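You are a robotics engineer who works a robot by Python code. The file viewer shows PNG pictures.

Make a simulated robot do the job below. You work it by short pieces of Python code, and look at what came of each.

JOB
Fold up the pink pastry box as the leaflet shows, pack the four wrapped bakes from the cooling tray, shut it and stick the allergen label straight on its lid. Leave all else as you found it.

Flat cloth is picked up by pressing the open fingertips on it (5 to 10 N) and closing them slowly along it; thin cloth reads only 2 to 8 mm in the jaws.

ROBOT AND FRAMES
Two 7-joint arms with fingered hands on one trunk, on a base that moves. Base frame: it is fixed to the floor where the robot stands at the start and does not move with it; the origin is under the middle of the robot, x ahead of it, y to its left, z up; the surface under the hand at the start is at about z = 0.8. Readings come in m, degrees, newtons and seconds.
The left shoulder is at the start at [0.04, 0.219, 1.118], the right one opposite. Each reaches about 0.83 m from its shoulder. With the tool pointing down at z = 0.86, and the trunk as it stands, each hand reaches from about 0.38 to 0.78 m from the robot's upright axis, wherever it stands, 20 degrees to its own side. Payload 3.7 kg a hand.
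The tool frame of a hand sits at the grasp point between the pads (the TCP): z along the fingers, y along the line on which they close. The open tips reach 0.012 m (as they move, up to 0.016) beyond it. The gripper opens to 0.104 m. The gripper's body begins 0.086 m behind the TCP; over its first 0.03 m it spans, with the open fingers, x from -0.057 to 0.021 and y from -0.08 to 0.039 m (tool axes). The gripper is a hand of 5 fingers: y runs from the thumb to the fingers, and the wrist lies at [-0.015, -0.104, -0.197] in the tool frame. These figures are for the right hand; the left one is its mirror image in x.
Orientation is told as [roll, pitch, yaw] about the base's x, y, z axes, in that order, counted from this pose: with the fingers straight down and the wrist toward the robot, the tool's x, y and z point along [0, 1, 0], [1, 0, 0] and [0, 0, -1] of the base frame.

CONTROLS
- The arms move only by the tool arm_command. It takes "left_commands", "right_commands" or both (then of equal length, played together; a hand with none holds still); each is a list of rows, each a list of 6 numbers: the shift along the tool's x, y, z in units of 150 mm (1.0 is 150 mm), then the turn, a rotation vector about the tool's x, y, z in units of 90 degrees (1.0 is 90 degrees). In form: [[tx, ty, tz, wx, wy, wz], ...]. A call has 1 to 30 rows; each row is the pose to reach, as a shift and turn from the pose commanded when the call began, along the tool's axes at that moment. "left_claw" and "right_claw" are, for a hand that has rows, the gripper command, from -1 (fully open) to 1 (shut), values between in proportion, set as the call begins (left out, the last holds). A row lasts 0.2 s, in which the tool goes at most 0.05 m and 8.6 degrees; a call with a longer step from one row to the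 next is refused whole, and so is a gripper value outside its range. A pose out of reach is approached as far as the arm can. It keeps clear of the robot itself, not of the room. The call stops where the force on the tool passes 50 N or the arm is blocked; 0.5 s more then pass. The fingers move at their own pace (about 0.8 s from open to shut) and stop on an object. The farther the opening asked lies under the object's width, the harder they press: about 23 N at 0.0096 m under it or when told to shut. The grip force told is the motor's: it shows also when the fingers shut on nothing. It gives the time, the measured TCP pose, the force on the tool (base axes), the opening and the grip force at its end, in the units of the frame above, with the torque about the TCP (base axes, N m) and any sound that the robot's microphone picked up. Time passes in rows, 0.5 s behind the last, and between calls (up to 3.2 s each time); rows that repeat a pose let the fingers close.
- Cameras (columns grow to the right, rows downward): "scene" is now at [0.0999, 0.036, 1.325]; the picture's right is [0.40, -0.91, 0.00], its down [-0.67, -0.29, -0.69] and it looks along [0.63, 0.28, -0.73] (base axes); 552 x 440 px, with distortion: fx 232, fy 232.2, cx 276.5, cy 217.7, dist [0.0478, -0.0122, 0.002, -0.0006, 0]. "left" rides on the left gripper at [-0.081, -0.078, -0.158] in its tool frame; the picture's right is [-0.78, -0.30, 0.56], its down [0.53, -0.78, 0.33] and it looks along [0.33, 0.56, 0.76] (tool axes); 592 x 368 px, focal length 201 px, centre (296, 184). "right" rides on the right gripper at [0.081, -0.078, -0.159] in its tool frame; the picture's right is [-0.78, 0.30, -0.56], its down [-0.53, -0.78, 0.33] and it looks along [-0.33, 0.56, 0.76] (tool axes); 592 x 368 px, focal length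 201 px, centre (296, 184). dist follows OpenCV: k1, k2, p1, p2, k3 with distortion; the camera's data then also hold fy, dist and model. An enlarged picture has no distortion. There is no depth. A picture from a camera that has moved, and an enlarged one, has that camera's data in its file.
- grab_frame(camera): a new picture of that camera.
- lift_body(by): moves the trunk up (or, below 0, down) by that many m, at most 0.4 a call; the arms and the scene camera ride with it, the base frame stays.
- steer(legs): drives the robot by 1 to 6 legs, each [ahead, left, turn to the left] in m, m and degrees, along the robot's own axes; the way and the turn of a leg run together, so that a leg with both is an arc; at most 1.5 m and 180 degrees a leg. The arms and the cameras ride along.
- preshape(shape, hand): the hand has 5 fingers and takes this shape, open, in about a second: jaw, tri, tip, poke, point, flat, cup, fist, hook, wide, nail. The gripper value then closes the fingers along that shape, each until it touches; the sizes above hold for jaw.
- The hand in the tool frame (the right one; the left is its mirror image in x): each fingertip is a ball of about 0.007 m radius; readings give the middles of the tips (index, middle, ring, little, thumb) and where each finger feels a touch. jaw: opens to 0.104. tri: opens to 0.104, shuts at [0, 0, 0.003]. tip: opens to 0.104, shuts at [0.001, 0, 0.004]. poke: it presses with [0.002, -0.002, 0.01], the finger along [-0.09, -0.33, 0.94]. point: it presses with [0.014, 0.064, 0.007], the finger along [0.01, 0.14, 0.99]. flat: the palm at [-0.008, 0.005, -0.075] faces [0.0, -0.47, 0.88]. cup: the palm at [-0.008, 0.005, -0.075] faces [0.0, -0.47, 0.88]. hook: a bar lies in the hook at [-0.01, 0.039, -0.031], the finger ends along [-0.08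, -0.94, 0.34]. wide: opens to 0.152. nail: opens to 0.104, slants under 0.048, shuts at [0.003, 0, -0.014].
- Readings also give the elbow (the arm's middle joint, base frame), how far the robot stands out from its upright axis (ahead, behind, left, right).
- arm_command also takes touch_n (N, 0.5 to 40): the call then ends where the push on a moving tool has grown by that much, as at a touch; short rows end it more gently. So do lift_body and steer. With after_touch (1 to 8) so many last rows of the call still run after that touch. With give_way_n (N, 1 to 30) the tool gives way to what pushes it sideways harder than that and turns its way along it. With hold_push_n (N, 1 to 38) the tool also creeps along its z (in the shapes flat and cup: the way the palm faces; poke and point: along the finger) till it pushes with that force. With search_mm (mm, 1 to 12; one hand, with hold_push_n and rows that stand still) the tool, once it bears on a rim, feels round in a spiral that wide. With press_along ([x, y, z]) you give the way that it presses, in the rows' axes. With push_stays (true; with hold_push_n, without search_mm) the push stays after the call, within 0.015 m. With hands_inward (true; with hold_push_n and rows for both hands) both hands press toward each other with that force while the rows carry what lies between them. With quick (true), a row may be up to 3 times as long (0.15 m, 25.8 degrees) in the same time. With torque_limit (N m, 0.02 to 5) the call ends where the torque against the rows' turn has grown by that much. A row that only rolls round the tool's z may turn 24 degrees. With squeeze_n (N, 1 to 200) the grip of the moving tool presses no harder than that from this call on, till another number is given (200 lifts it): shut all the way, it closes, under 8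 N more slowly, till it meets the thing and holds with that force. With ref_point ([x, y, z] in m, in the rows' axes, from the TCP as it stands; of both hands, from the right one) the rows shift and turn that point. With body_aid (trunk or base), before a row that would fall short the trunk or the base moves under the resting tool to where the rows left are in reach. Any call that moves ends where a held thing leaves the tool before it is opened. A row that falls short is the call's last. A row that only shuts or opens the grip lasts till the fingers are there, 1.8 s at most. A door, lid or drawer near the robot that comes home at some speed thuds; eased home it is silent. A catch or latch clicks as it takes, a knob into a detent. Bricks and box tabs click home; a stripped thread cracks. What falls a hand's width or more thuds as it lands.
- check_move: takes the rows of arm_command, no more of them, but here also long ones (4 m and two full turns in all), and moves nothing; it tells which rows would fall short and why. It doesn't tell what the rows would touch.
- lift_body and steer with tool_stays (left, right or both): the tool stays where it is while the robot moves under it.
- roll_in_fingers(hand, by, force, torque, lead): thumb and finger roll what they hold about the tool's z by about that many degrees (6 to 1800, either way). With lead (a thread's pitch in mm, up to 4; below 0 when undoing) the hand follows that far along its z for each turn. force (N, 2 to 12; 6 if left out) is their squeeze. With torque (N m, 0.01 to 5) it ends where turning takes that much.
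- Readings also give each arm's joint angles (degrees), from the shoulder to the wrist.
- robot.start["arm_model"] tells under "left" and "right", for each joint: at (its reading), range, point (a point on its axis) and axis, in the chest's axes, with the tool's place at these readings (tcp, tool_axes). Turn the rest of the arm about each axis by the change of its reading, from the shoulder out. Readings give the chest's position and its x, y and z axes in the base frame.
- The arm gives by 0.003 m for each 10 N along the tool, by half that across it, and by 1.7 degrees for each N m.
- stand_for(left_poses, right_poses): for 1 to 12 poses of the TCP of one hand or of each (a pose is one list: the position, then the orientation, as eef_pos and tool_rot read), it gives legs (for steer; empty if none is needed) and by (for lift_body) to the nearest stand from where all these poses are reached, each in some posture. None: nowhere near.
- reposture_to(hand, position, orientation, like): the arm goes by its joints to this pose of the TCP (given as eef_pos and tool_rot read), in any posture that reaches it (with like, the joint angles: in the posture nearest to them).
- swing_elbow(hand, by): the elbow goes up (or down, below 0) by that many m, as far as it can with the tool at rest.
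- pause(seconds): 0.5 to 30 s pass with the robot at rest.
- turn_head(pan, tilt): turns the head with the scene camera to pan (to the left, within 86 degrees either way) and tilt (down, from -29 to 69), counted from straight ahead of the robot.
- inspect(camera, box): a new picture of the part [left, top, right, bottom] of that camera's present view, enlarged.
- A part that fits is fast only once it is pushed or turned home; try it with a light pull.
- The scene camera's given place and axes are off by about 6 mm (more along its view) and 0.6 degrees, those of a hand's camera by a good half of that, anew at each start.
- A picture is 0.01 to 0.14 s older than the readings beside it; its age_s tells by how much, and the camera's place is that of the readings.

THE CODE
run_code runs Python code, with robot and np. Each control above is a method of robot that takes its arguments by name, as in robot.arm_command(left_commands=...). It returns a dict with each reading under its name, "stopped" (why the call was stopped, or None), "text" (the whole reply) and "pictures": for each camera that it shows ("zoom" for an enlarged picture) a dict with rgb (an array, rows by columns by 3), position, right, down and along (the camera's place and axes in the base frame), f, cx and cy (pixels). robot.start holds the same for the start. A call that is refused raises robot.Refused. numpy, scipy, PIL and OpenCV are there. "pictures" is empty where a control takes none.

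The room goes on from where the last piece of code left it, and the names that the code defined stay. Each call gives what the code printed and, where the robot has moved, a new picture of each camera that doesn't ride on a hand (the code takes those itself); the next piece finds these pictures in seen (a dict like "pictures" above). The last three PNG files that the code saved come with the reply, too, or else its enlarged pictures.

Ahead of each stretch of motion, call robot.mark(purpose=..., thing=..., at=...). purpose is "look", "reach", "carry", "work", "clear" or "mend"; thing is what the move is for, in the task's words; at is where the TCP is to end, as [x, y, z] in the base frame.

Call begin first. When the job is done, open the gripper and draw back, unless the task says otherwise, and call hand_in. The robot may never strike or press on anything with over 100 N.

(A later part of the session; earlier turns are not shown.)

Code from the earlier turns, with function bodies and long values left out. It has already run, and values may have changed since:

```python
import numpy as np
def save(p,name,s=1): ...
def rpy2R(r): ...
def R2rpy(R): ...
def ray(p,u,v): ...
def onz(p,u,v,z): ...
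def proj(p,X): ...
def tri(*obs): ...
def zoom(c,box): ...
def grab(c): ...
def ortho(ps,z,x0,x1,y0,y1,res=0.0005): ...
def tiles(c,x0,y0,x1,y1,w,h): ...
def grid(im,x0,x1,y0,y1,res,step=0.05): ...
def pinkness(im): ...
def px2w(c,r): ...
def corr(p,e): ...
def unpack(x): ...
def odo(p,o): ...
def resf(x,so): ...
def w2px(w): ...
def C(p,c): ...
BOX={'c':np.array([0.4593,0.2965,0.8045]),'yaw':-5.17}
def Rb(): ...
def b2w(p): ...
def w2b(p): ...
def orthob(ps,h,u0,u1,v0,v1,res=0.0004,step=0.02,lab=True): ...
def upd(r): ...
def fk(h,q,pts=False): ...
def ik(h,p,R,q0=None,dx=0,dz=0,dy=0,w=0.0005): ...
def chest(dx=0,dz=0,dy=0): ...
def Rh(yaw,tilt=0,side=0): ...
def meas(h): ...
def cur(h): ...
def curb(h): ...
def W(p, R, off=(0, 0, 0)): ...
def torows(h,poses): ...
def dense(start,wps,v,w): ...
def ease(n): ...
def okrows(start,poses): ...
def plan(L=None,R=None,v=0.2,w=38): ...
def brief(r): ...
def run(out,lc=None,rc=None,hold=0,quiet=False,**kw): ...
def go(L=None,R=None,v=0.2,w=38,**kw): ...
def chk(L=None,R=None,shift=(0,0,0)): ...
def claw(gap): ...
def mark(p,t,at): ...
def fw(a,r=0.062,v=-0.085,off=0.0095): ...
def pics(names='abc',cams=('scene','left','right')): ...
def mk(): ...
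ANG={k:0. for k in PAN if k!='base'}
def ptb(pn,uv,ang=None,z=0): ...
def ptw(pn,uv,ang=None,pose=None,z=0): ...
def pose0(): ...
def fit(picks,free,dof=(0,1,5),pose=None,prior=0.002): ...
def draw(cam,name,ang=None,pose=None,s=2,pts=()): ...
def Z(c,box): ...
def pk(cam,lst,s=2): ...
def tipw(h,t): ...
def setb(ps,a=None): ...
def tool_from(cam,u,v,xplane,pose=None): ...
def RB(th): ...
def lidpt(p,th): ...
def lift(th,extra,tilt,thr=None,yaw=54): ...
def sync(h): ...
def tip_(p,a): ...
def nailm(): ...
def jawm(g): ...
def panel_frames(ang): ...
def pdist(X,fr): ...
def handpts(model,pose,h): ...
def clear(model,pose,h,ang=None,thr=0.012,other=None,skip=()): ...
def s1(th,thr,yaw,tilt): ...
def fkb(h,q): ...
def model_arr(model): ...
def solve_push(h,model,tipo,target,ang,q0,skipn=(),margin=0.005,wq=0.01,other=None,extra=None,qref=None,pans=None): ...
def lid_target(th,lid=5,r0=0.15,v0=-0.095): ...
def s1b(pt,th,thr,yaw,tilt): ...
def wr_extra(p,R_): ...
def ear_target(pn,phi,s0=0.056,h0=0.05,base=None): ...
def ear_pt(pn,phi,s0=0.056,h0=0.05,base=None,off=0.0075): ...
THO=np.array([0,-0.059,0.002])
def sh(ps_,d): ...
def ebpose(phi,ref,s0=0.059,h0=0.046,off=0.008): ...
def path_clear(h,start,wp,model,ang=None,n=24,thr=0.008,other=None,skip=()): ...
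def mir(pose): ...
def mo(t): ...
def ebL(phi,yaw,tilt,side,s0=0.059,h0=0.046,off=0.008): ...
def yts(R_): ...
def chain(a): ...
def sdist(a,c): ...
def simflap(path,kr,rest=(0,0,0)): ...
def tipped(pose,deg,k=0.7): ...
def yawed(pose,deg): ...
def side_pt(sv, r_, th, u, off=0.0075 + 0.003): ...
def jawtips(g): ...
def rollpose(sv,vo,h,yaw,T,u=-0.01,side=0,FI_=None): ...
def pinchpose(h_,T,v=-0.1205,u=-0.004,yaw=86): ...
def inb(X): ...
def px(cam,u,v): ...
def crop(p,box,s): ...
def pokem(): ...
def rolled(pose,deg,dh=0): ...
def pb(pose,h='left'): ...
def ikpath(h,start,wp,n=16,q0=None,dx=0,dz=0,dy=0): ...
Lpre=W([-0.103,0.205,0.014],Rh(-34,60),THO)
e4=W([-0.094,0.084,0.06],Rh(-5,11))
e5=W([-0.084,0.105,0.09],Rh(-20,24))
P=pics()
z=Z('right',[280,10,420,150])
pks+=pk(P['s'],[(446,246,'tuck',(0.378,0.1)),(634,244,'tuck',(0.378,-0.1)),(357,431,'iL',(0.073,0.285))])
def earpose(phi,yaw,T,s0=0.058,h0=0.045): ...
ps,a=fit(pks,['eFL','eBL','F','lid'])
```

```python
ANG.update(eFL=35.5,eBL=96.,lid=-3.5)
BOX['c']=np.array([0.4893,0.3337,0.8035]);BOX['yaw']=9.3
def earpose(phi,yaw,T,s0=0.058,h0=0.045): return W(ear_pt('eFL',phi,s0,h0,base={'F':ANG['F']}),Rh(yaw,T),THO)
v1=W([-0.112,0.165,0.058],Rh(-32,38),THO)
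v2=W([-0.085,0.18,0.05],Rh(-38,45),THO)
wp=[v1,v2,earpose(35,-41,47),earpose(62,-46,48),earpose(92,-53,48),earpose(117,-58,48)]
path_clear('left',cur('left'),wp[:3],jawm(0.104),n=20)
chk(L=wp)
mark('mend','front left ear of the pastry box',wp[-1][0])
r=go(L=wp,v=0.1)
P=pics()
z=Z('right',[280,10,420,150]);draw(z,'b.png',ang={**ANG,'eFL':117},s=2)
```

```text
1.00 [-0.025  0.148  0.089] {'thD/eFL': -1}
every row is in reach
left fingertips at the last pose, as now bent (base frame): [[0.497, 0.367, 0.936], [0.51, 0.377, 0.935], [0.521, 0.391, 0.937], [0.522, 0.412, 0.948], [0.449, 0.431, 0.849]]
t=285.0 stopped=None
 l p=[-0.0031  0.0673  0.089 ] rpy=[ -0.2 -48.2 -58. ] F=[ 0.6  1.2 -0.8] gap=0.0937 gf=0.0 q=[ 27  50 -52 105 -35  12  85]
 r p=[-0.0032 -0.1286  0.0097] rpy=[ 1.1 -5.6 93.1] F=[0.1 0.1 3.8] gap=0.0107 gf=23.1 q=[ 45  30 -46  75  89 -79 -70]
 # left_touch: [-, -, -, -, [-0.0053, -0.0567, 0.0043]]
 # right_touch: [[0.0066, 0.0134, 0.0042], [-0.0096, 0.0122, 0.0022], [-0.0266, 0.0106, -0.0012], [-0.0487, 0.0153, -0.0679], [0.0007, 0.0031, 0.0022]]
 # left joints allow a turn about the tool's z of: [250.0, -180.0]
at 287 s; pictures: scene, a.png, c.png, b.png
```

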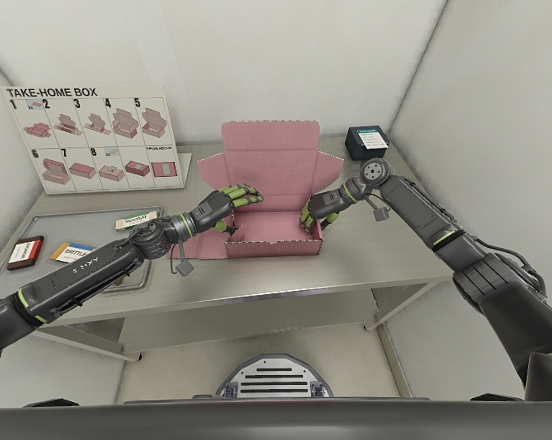

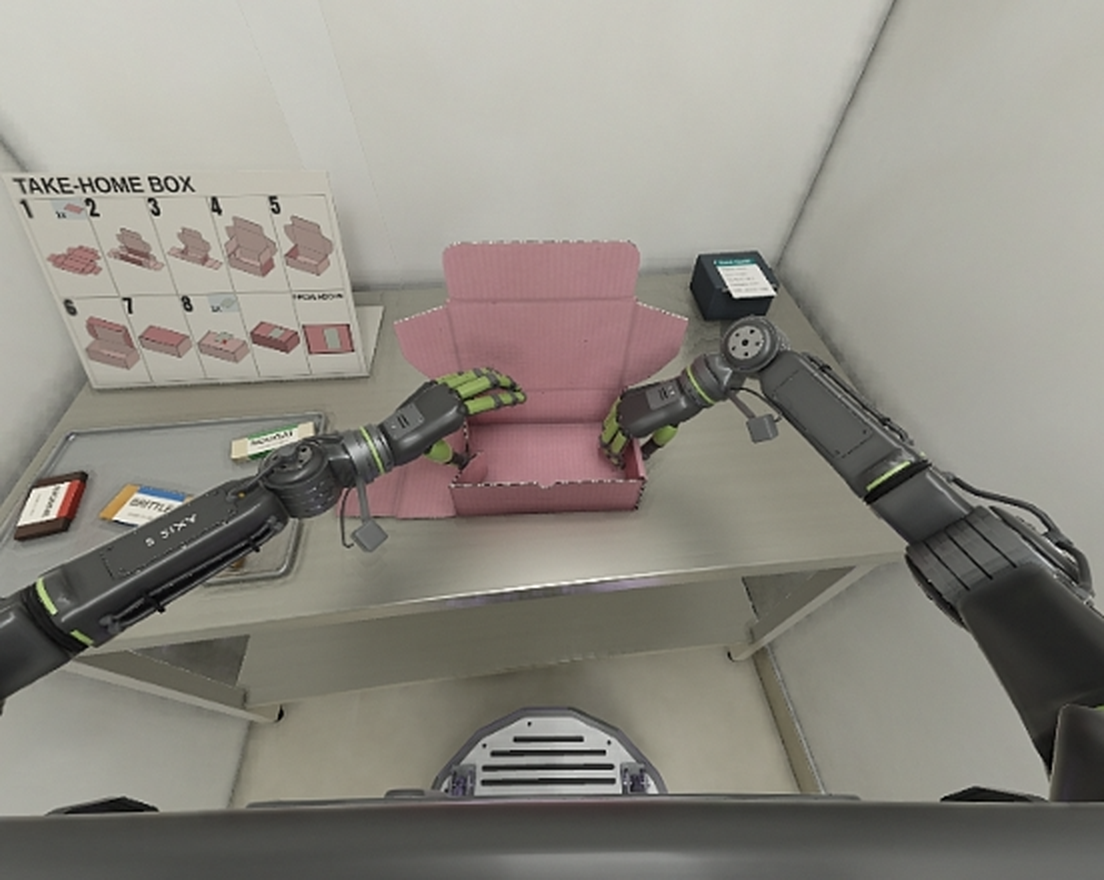

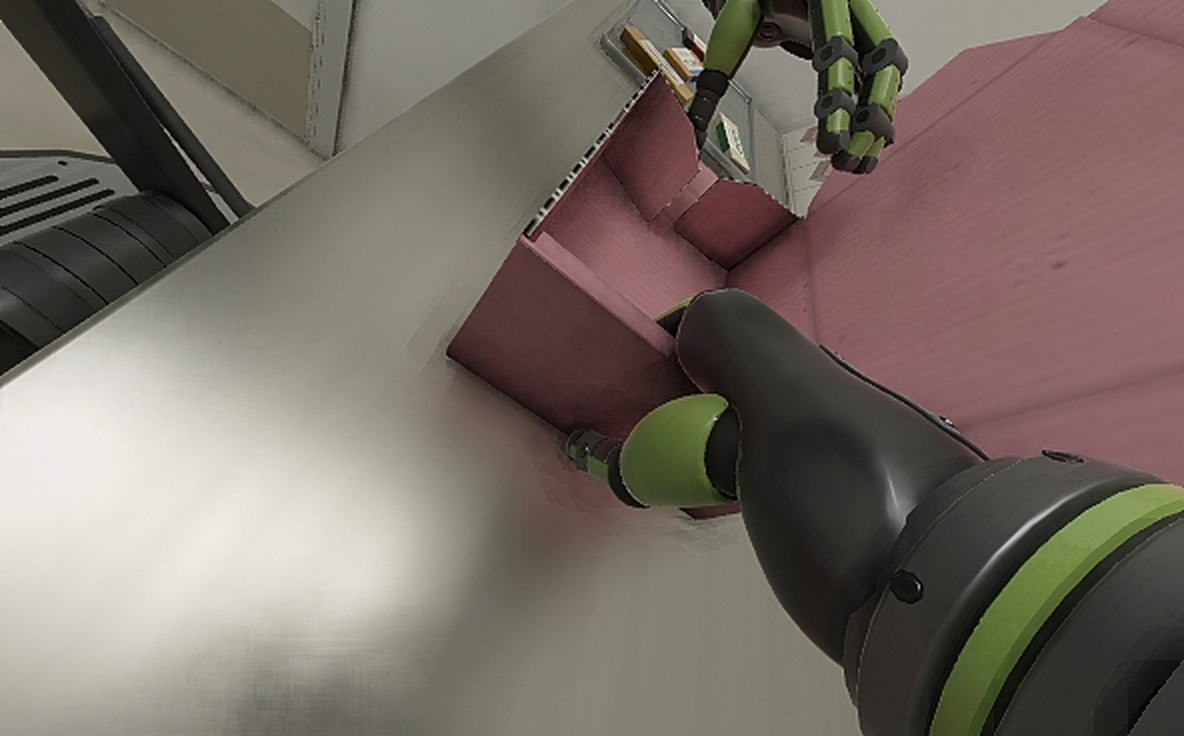

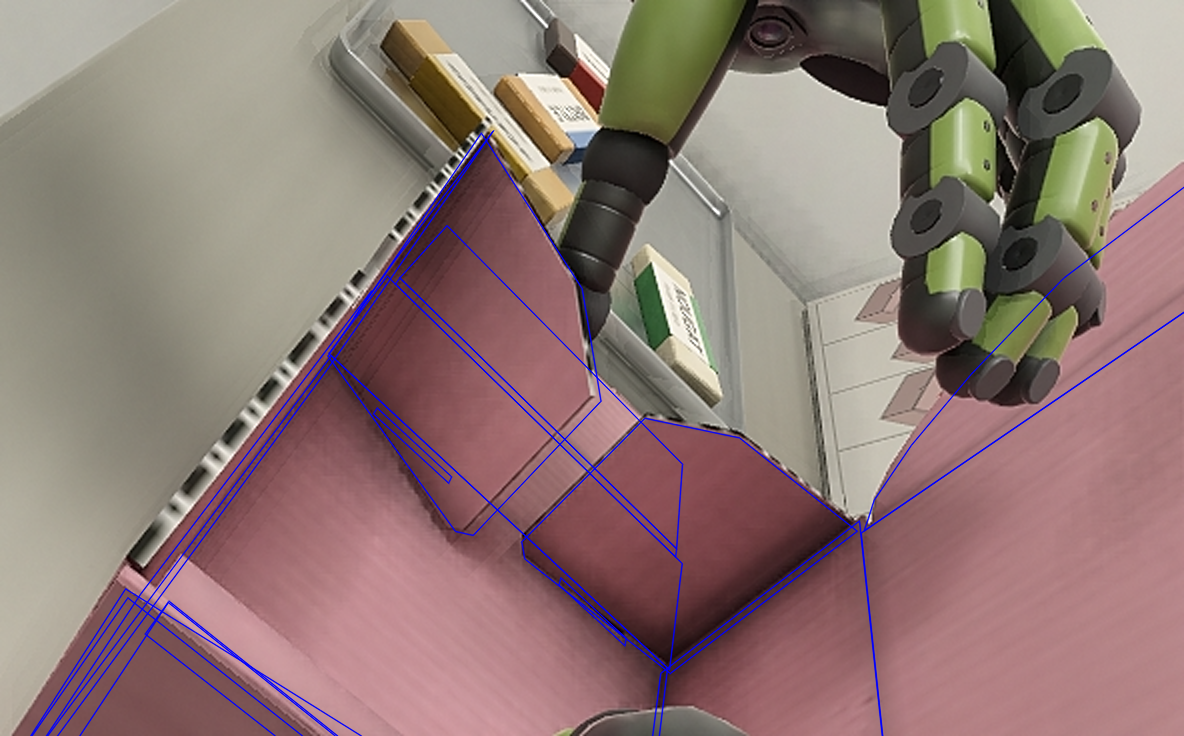

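```python
b1=W([-0.05,0.15,0.048],Rh(-50,50),THO)
b2=W([-0.088,0.183,0.04],Rh(-40,55),THO)
mark('reach','left side flap of the pastry box',Lpre[0])
r=go(L=[b1,b2],v=0.16)
P=pics()
z=Z('right',[280,10,420,150]);draw(z,'b.png',ang={**ANG,'eFL':92},s=2)
```

```text
t=288.2 stopped=None
 l p=[-0.0619  0.1615  0.0889] rpy=[ -0.6 -55.  -39.6] F=[-0.1 -0.3  0.1] gap=0.0994 gf=0.1 q=[-19  43 -11 119 -31  12  66]
 r p=[-0.0033 -0.1286  0.0097] rpy=[ 1.3 -5.6 93.1] F=[-0.4 -0.3  4.7] gap=0.0107 gf=22.4 q=[ 45  30 -46  75  89 -79 -70]
 # right_touch: [[0.0077, 0.014, 0.0032], [-0.0098, 0.0125, 0.002], [-0.0268, 0.0108, -0.0008], [-0.0487, 0.0158, -0.0681], [0.0008, 0.0028, 0.0025]]
 # left joints allow a turn about the tool's z of: [230.0, -110.0]
at 288 s; pictures: scene, a.png, c.png, b.png
```

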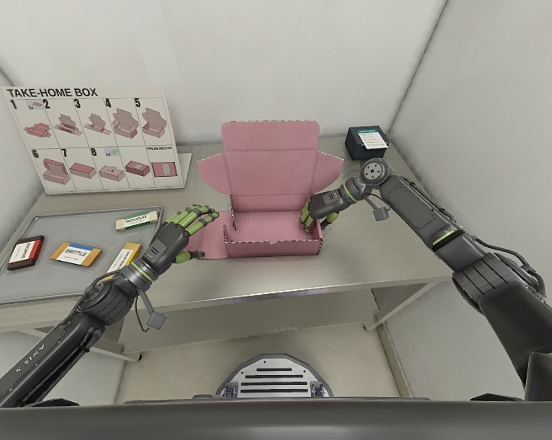

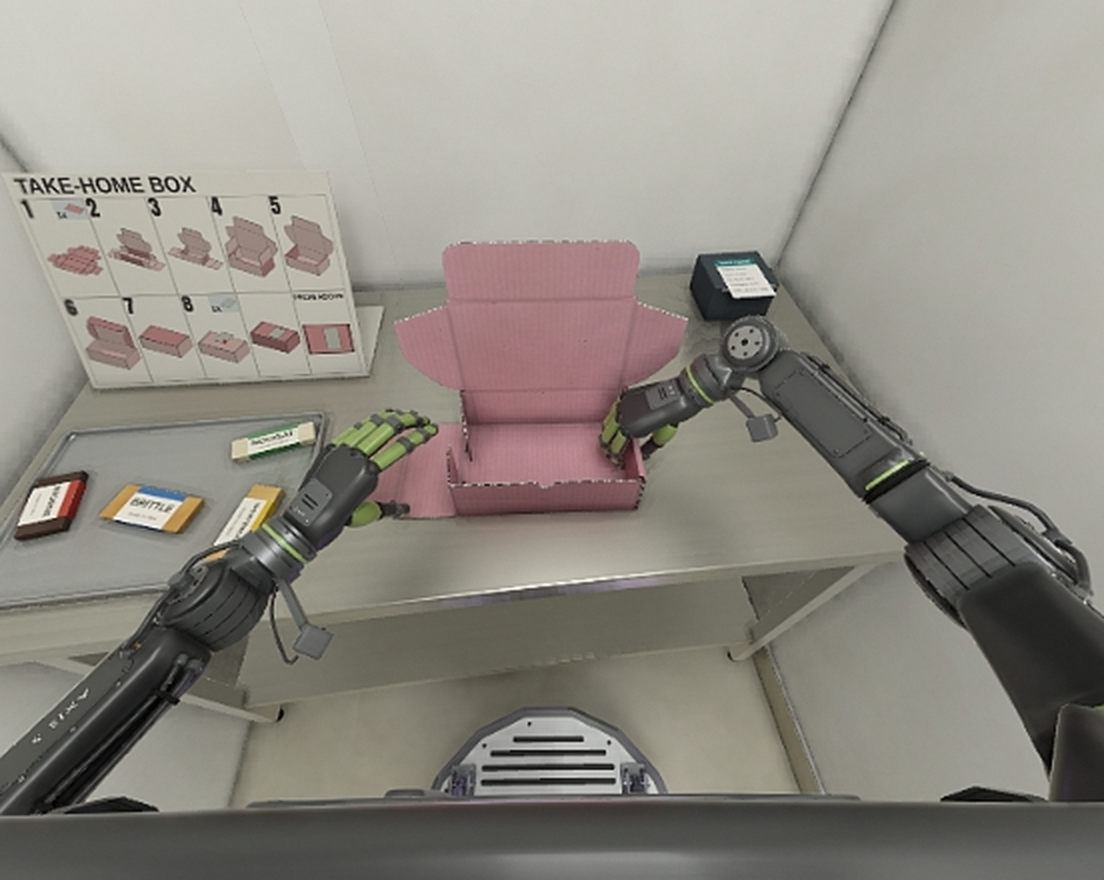

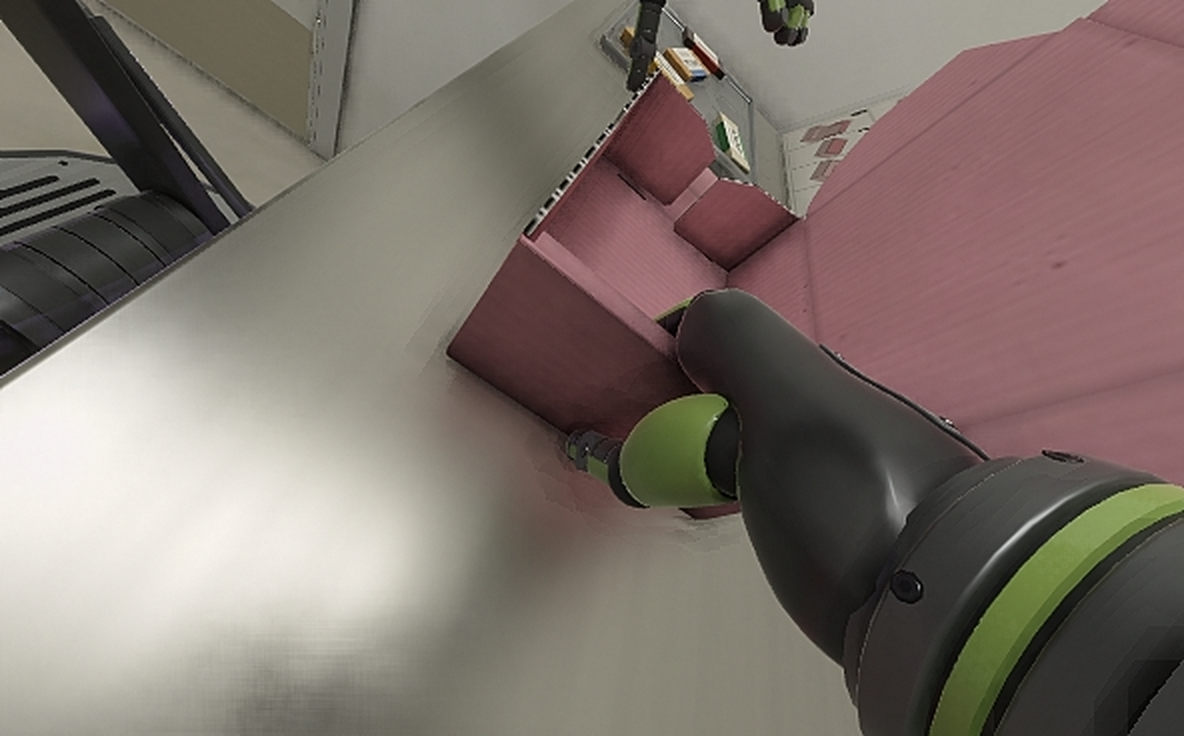

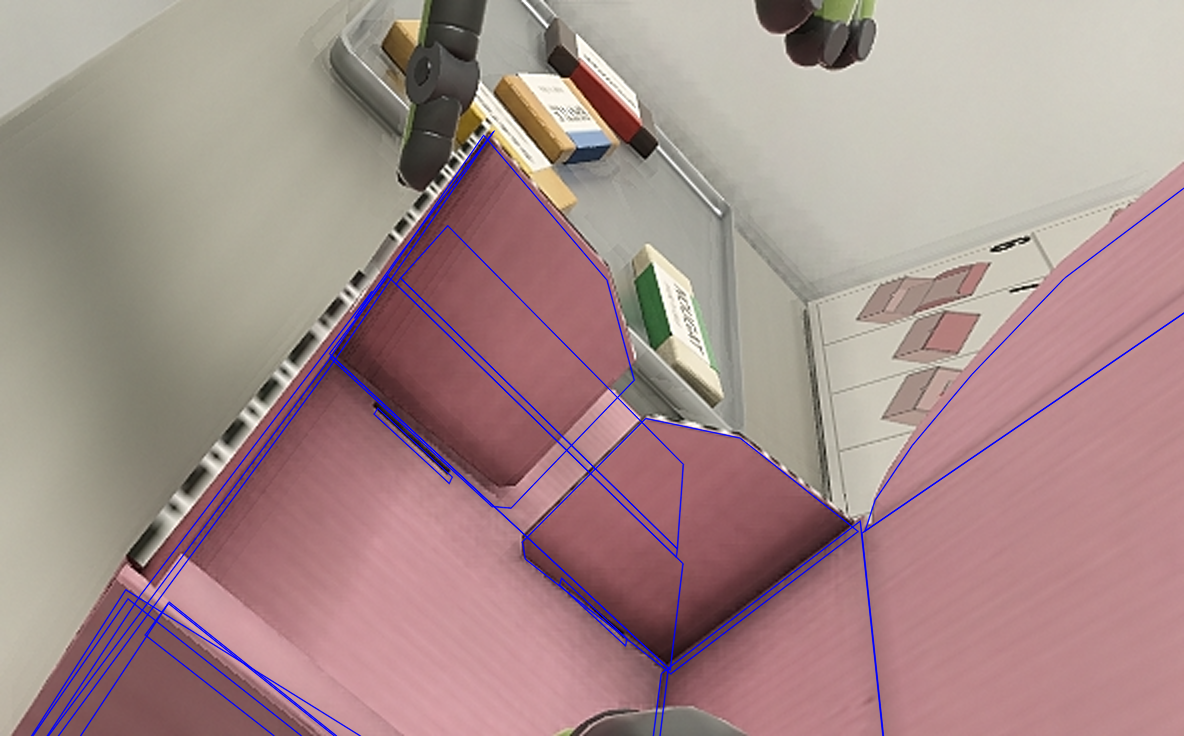

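```python
wp=[earpose(80,-49,49),earpose(105,-55,48),earpose(124,-58,48)]
mark('mend','front left ear of the pastry box',wp[-1][0])
r=go(L=wp,v=0.14,quiet=True)
mark('reach','left side flap of the pastry box',Lpre[0])
b1=W([-0.052,0.15,0.048],Rh(-50,50),THO)
b2=W([-0.098,0.187,0.038],Rh(-39,56),THO)
r=go(L=[b1,b2],v=0.16)
P=pics()
z=Z('right',[280,10,420,150]);draw(z,'b.png',ang={**ANG,'eFL':92},s=2)
```

```text
t=291.0 stopped=None
 l p=[-0.0719  0.1663  0.087 ] rpy=[ -0.3 -56.1 -39. ] F=[-0.5  0.1 -0.8] gap=0.1006 gf=0.1 q=[-22  44 -10 120 -19  12  53]
 r p=[-0.0036 -0.1285  0.0097] rpy=[ 1.3 -5.6 93.1] F=[-0.3 -1.4  4.5] gap=0.0106 gf=22.7 q=[ 45  30 -46  75  89 -79 -70]
 # right_touch: [[0.0073, 0.0139, 0.0039], [-0.0107, 0.0113, 0.0029], [-0.027, 0.0108, -0.0013], [-0.047, 0.0165, -0.0678], [0.0012, 0.0028, 0.0025]]
 # left joints allow a turn about the tool's z of: [230.0, -90.0]
at 291 s; pictures: scene, a.png, c.png, b.png
```

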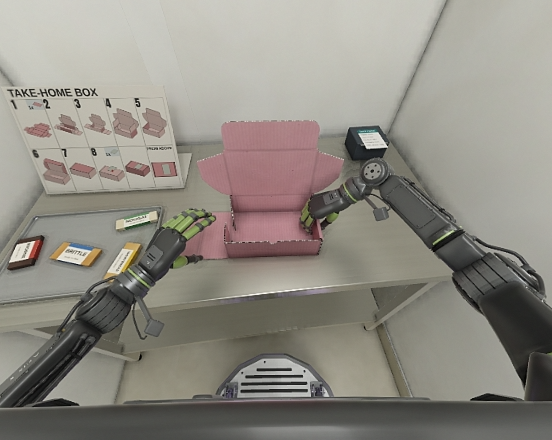

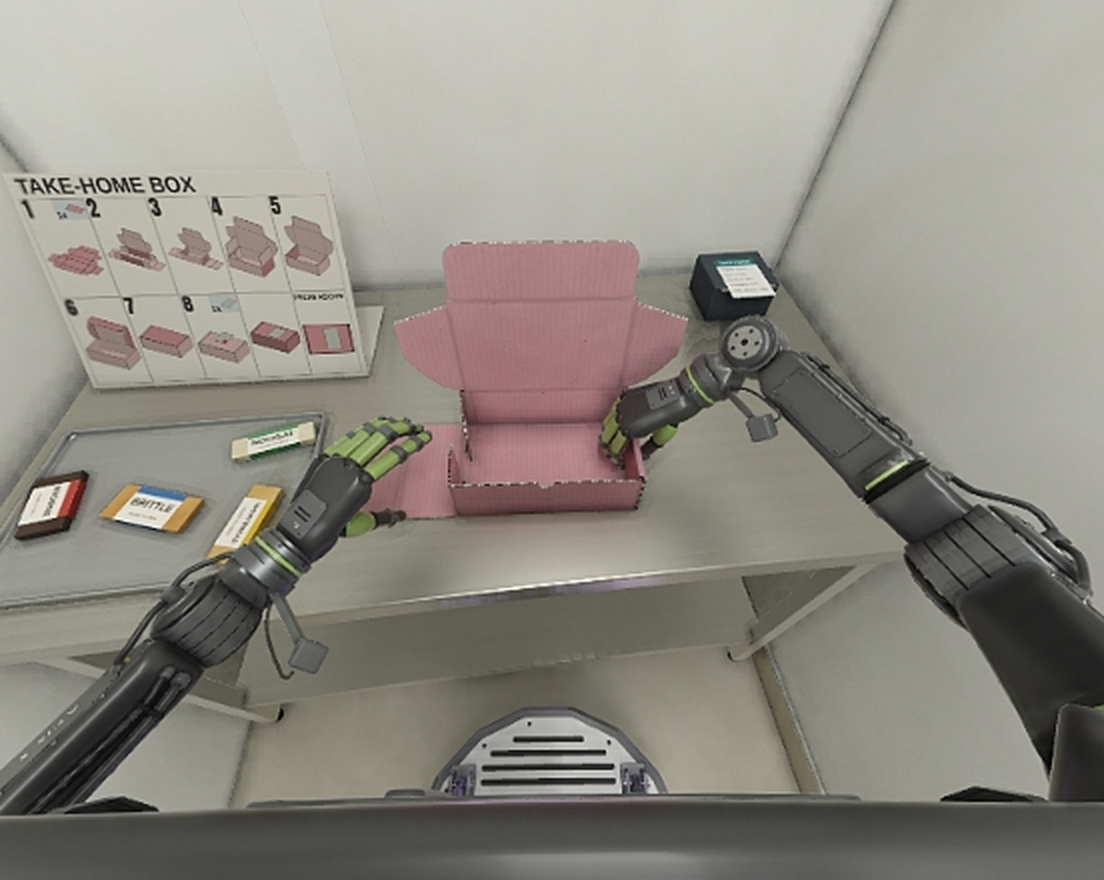

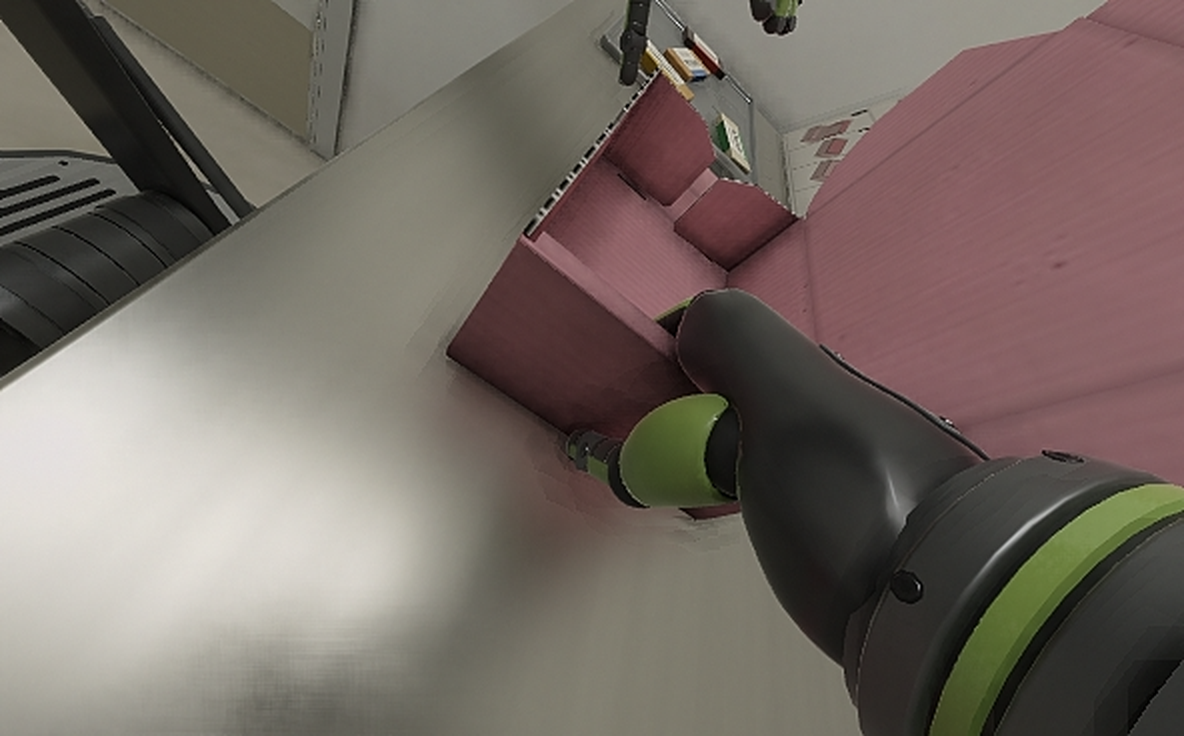

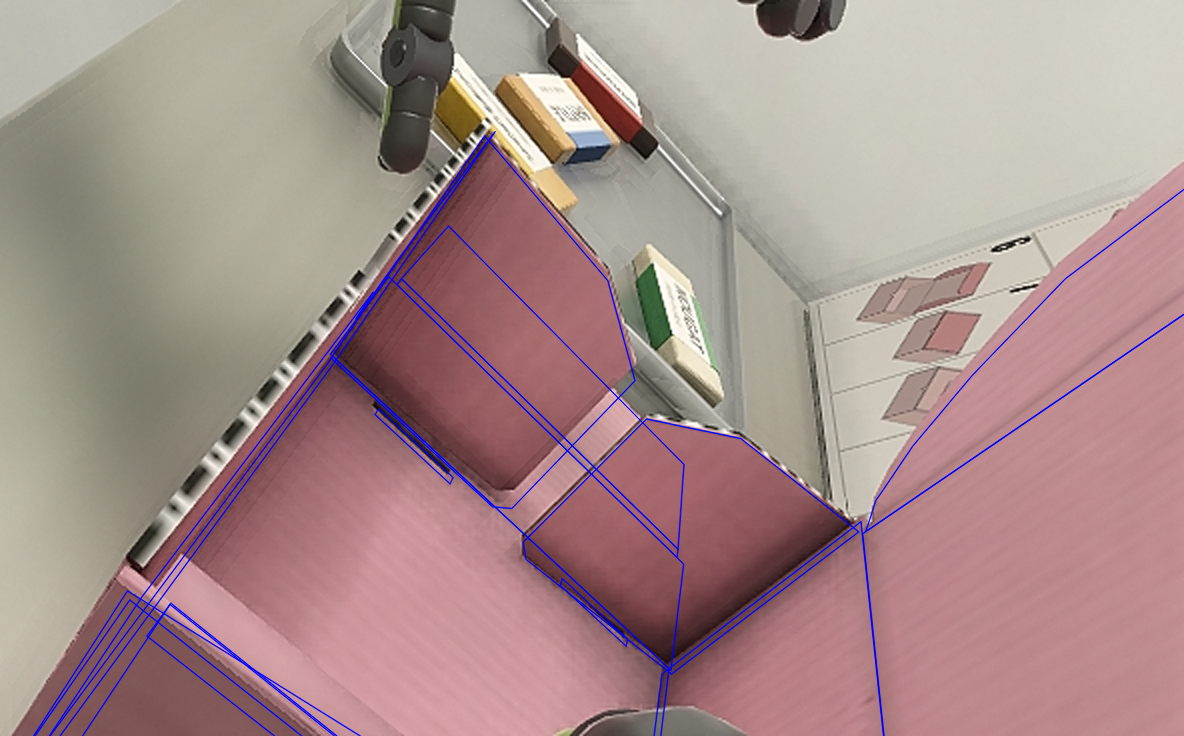

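```python
ANG['eFL']=85.
pks=pk(z,[(633,366,'eFL',(-0.139,0.195)),(610,272,'eFL',(-0.152,0.17)),(514,489,'eFL',(-0.086,0.195)),(491,129,'F',(-0.157,0.1205)),(646,414,'eBL',(0.139,0.195)),(745,433,'eBL',(0.152,0.17)),(524,553,'eBL',(0.082,0.19)),(373,403,'base',(-0.058,0.1166)),(448,471,'base',(-0.0255,0.1166)),(669,665,'base',(0.079,0.1205))])
ps,a=fit(pks,['eFL','eBL'],dof=(0,1))
print(w2b(ps[:3]))
draw(P['l'],'a.png'); 
zs=Z('scene',[160,110,350,270]);draw(zs,'b.png',s=2)
sync('left');sync('right');print(pb(cur('left')),pb(cur('right')))
```

```text
pose [0.4876 0.337  0.8035 0.     0.     9.3   ] {'eFL': 86.7, 'eBL': 97.2} res mm [0.8 1.2 0.9 1.3 0.5 1.9 0.5 1.2 1.2 1. ]
[-0.0011  0.0035  0.    ]
(array([-0.0735,  0.1675,  0.0876]), array([-39. ,  56.1,  -0.3])) (array([-0.0035, -0.1269,  0.007 ]), array([93.1,  5.6,  1.3]))
at 291 s; pictures: scene, a.png, b.png
```

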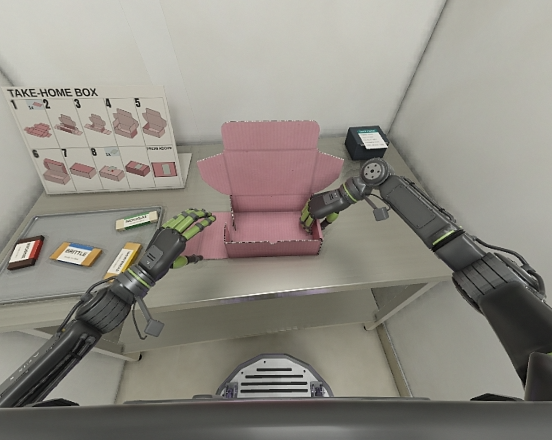

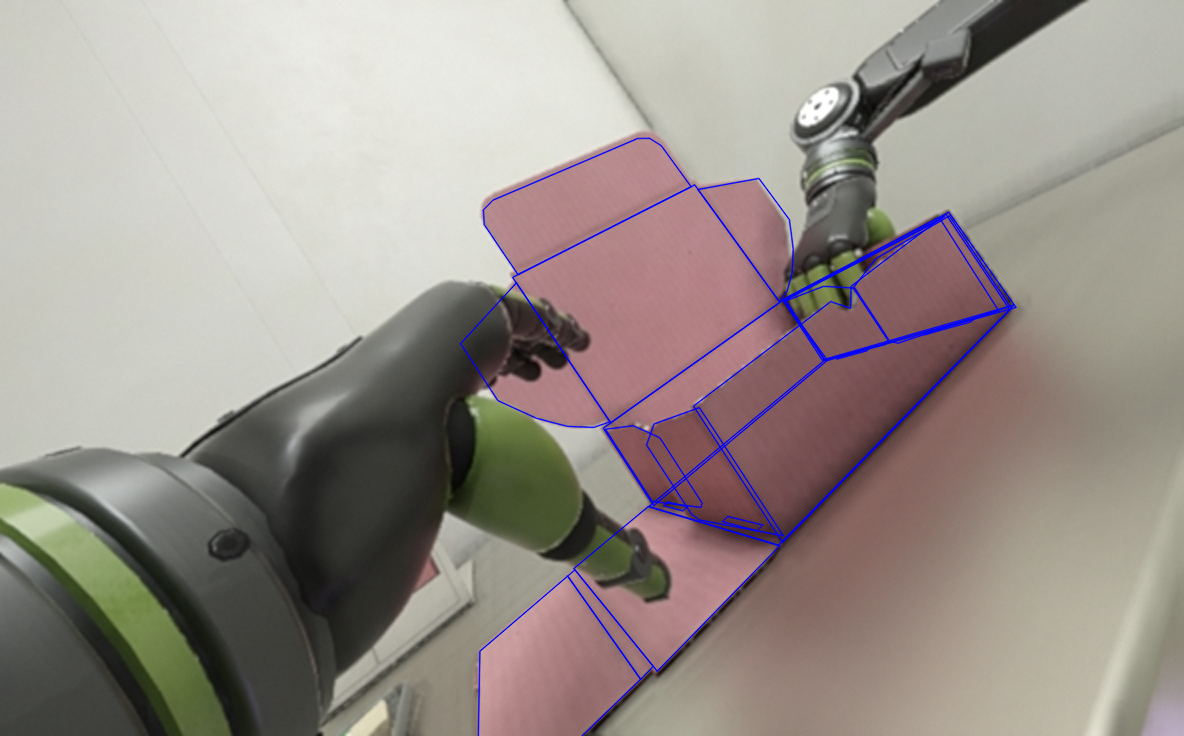

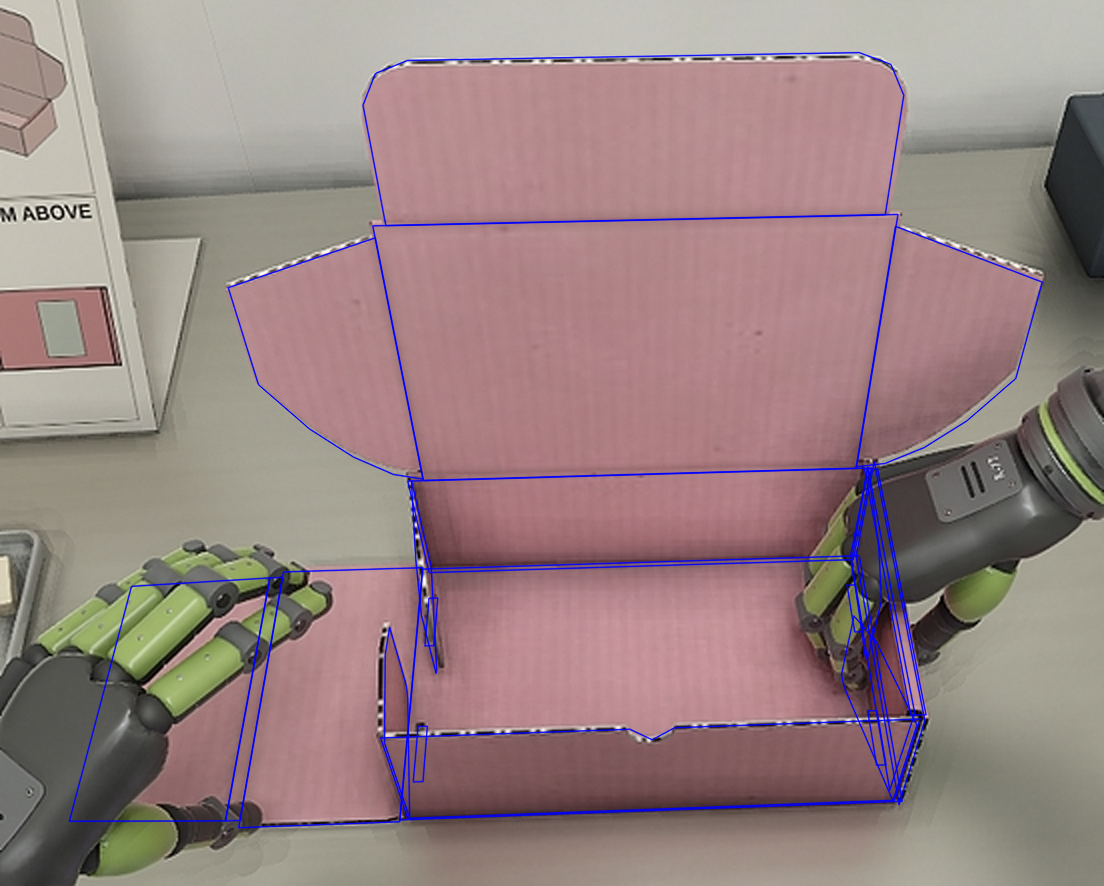

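```python
ANG.update(eFL=86.,eBL=96.)
Lpre=W([-0.103,0.198,0.014],Rh(-33,61),THO)
Lin=W([-0.048,0.184,0.009],Rh(-28,63),THO)
for th,yaw,T,u in [(25,-28,63,-0.048),(36,-28,63,-0.048),(50,-28,66,-0.048),(65,-30,70,-0.048),(80,-32,73,-0.048),(92,-34,74,-0.048),(92,-25,74,-0.048),(92,-40,62,-0.048)]:
    p_=W(side_pt(1,0.063,th,u),Rh(yaw,T),THO);q,e,ed,J=ik('left',*p_)
    print(th,yaw,T,side_pt(1,0.063,th,u),clear(jawm(0.104),p_,'left',{'oL':th},thr=0.012),np.round(q),round(e,4),'elbow h',w2b(J[3]).round(3))
rh=W([-0.01,-0.112,0.012],Rh(92,-3))
print(clear(jawm(0.104),rh,'right',thr=0.015),ik('right',*rh)[:3])
chk(L=[Lpre,Lin],R=[rolled(cur('right'),8,0.004)])
```

```text
25 -28 63 [-0.048   0.1849  0.017 ] {'thD/oL': -6, 'thP/oL': -9, 'thD/sL': -6, 'thP/sL': -10, 'thD/iL': 0, 'thP/iL': -6, 'thenar/iL': 10, 'thD/table': 12} [-17.  25.  -7. 110. -22.  16.  44.] 0.0 elbow h [-0.498  0.368  0.094]
36 -28 63 [-0.048   0.1803  0.0282] {'thD/oL': -4, 'thP/oL': -6, 'thD/sL': -4, 'thP/sL': -9, 'thD/iL': 1, 'thP/iL': -10, 'thenar/iL': 5} [-17.  26.  -8. 112. -22.  14.  45.] 0.0 elbow h [-0.496  0.371  0.096]
50 -28 66 [-0.048   0.1714  0.041 ] {'thD/oL': -1, 'thP/oL': -1, 'thD/sL': 0, 'thP/sL': -3, 'hand/iL': 12, 'handL/iL': 5, 'thD/iL': 4, 'thP/iL': -4, 'thenar/iL': 2} [-17.  24.  -7. 113. -22.  15.  44.] 0.0 elbow h [-0.5    0.36   0.091]
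65 -30 70 [-0.048   0.1588  0.0518] {'thD/oL': -1, 'thP/oL': 4, 'thD/sL': 5, 'thP/sL': 5, 'hand/iL': -1, 'thD/iL': 8, 'thP/iL': 5, 'thenar/iL': 10, 'miP/iL': 12} [-17.  22.  -7. 112. -21.  20.  42.] 0.0 elbow h [-0.499  0.352  0.087]
80 -32 73 [-0.048   0.1438  0.059 ] {'thD/eFL': 11, 'thD/oL': -1, 'thP/oL': 8, 'thD/sL': 8, 'thP/sL': 9, 'handI/iL': 12, 'thP/iL': 12, 'ixP/iL': 10, 'riD/iL': 6} [-16.  21.  -8. 111. -20.  23.  41.] 0.0 elbow h [-0.495  0.345  0.083]
92 -34 74 [-0.048   0.1308  0.0618] {'thD/eFL': -2, 'thP/eFL': 10, 'thD/oL': -1, 'thP/oL': 10, 'thD/sL': 8, 'ixD/iL': 10, 'miD/iL': 6} [-15.  21. -10. 111. -20.  24.  41.] 0.0 elbow h [-0.489  0.344  0.082]
92 -25 74 [-0.048   0.1308  0.0618] {'thD/eFL': -2, 'thP/eFL': 8, 'thD/oL': -1, 'thP/oL': 8, 'thD/sL': 8, 'thP/sL': 9, 'ixD/iL': 8, 'miD/iL': 8} [-18.  12.  -7. 114. -24.  20.  35.] 0.0 elbow h [-0.513  0.296  0.073]
92 -40 62 [-0.048   0.1308  0.0618] {'thD/eFL': -2, 'thP/eFL': 11, 'thD/oL': -1, 'thP/oL': 11, 'thD/sL': 8, 'thP/sL': 12, 'miD/iL': 6, 'riD/iL': -2} [ -7.  37. -20. 115. -21.  10.  53.] 0.0 elbow h [-0.443  0.417  0.117]
{'ixD/base': -3, 'miD/base': -3, 'riD/base': 1, 'liD/base': 15, 'thenar/oR': 4, 'hand/sR': 15, 'thenar/sR': 4, 'hand/iR': 15, 'thenar/iR': 8, 'wrist/wR': 10, 'thD/table': 7, 'ixD/table': 0, 'miD/table': 0, 'riD/table': 4} (array([ 47.0879,  29.0761, -49.9276,  81.0022,  80.1445, -79.0699, -59.1452]), np.float64(3.0378000595705115e-07), np.float64(0.0006865218594857326))
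every row is in reach
left fingertips at the last pose, as now bent (base frame): [[0.461, 0.485, 0.918], [0.468, 0.5, 0.917], [0.47, 0.517, 0.919], [0.458, 0.537, 0.925], [0.413, 0.507, 0.812]]
right fingertips at the last pose, as now bent (base frame): [[0.497, 0.222, 0.815], [0.512, 0.226, 0.815], [0.53, 0.227, 0.818], [0.543, 0.232, 0.829], [0.506, 0.206, 0.811]]
at 291 s; pictures: scene
```

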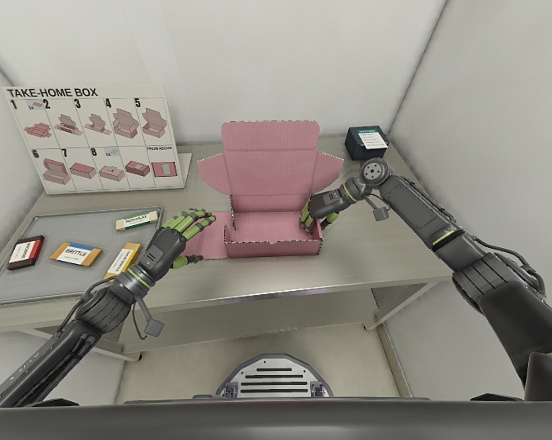

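```python
for th,yaw,T,u in [(36,-26,63,-0.056),(50,-26,66,-0.056),(58,-26,68,-0.056),(65,-26,70,-0.056),(72,-26,72,-0.056),(80,-27,73,-0.056),(86,-27,73,-0.056),(92,-28,74,-0.056)]:
    p_=W(side_pt(1,0.063,th,u),Rh(yaw,T),THO)
    print(th,yaw,T,clear(jawm(0.104),p_,'left',{'oL':th},thr=0.008))
Lin=W([-0.054,0.184,0.010],Rh(-26,63),THO)
Rflat=cur('right')
mark('work','left side flap of the pastry box',Lin[0])
r=go(L=[Lpre],R=[rolled(cur('right'),8,0.005)],v=0.06,w=12)
P=pics()
```

```text
36 -26 63 {'thD/oL': -4, 'thP/oL': -7, 'thD/sL': -4, 'thP/sL': -8, 'thD/iL': 1, 'thP/iL': -5}
50 -26 66 {'thD/oL': -1, 'thP/oL': -2, 'thD/sL': 0, 'thP/sL': -2, 'thD/iL': 3, 'thP/iL': -1}
58 -26 68 {'thD/oL': -1, 'thP/oL': 1, 'thD/sL': 2, 'thP/sL': 1, 'thD/iL': 6, 'thP/iL': 2}
65 -26 70 {'thD/oL': -1, 'thP/oL': 3, 'thD/sL': 5, 'thP/sL': 4, 'hand/iL': 6, 'thD/iL': 8, 'thP/iL': 5}
72 -26 72 {'thD/oL': -1, 'thP/oL': 5, 'thD/sL': 6, 'thP/sL': 6, 'thP/iL': 8}
80 -27 73 {'thD/oL': -1, 'thP/oL': 7, 'thD/sL': 7, 'thP/sL': 8, 'riD/iL': 6}
86 -27 73 {'thD/eFL': 5, 'thD/oL': -1, 'thP/oL': 7, 'thD/sL': 8, 'miD/iL': 5}
92 -28 74 {'thD/eFL': -1, 'thD/oL': -1, 'thD/sL': 8, 'miD/iL': 7}
t=293.1 stopped=None
 l p=[-0.0791  0.1833  0.0658] rpy=[ -0.  -61.2 -32.9] F=[-0.4  0.5 -0.2] gap=0.1006 gf=0.1 q=[-27  31  -4 115 -20  21  46]
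 r p=[-0.0044 -0.1306  0.0103] rpy=[  0.9 -13.4  93.1] F=[ 0.1 -0.5  0.4] gap=0.0106 gf=23.8 q=[ 42  31 -41  72  96 -79 -76]
 # right_touch: [[0.0072, 0.0136, 0.0025], [-0.0097, 0.0122, 0.0017], [-0.0259, 0.0109, -0.0007], [-0.0478, 0.0162, -0.0664], [0.0006, 0.0031, 0.0023]]
 # left joints allow a turn about the tool's z of: [210.0, -70.0]
 # right joints allow a turn about the tool's z of: [160.0, -110.0]
at 293 s; pictures: scene, a.png, b.png, c.png
```

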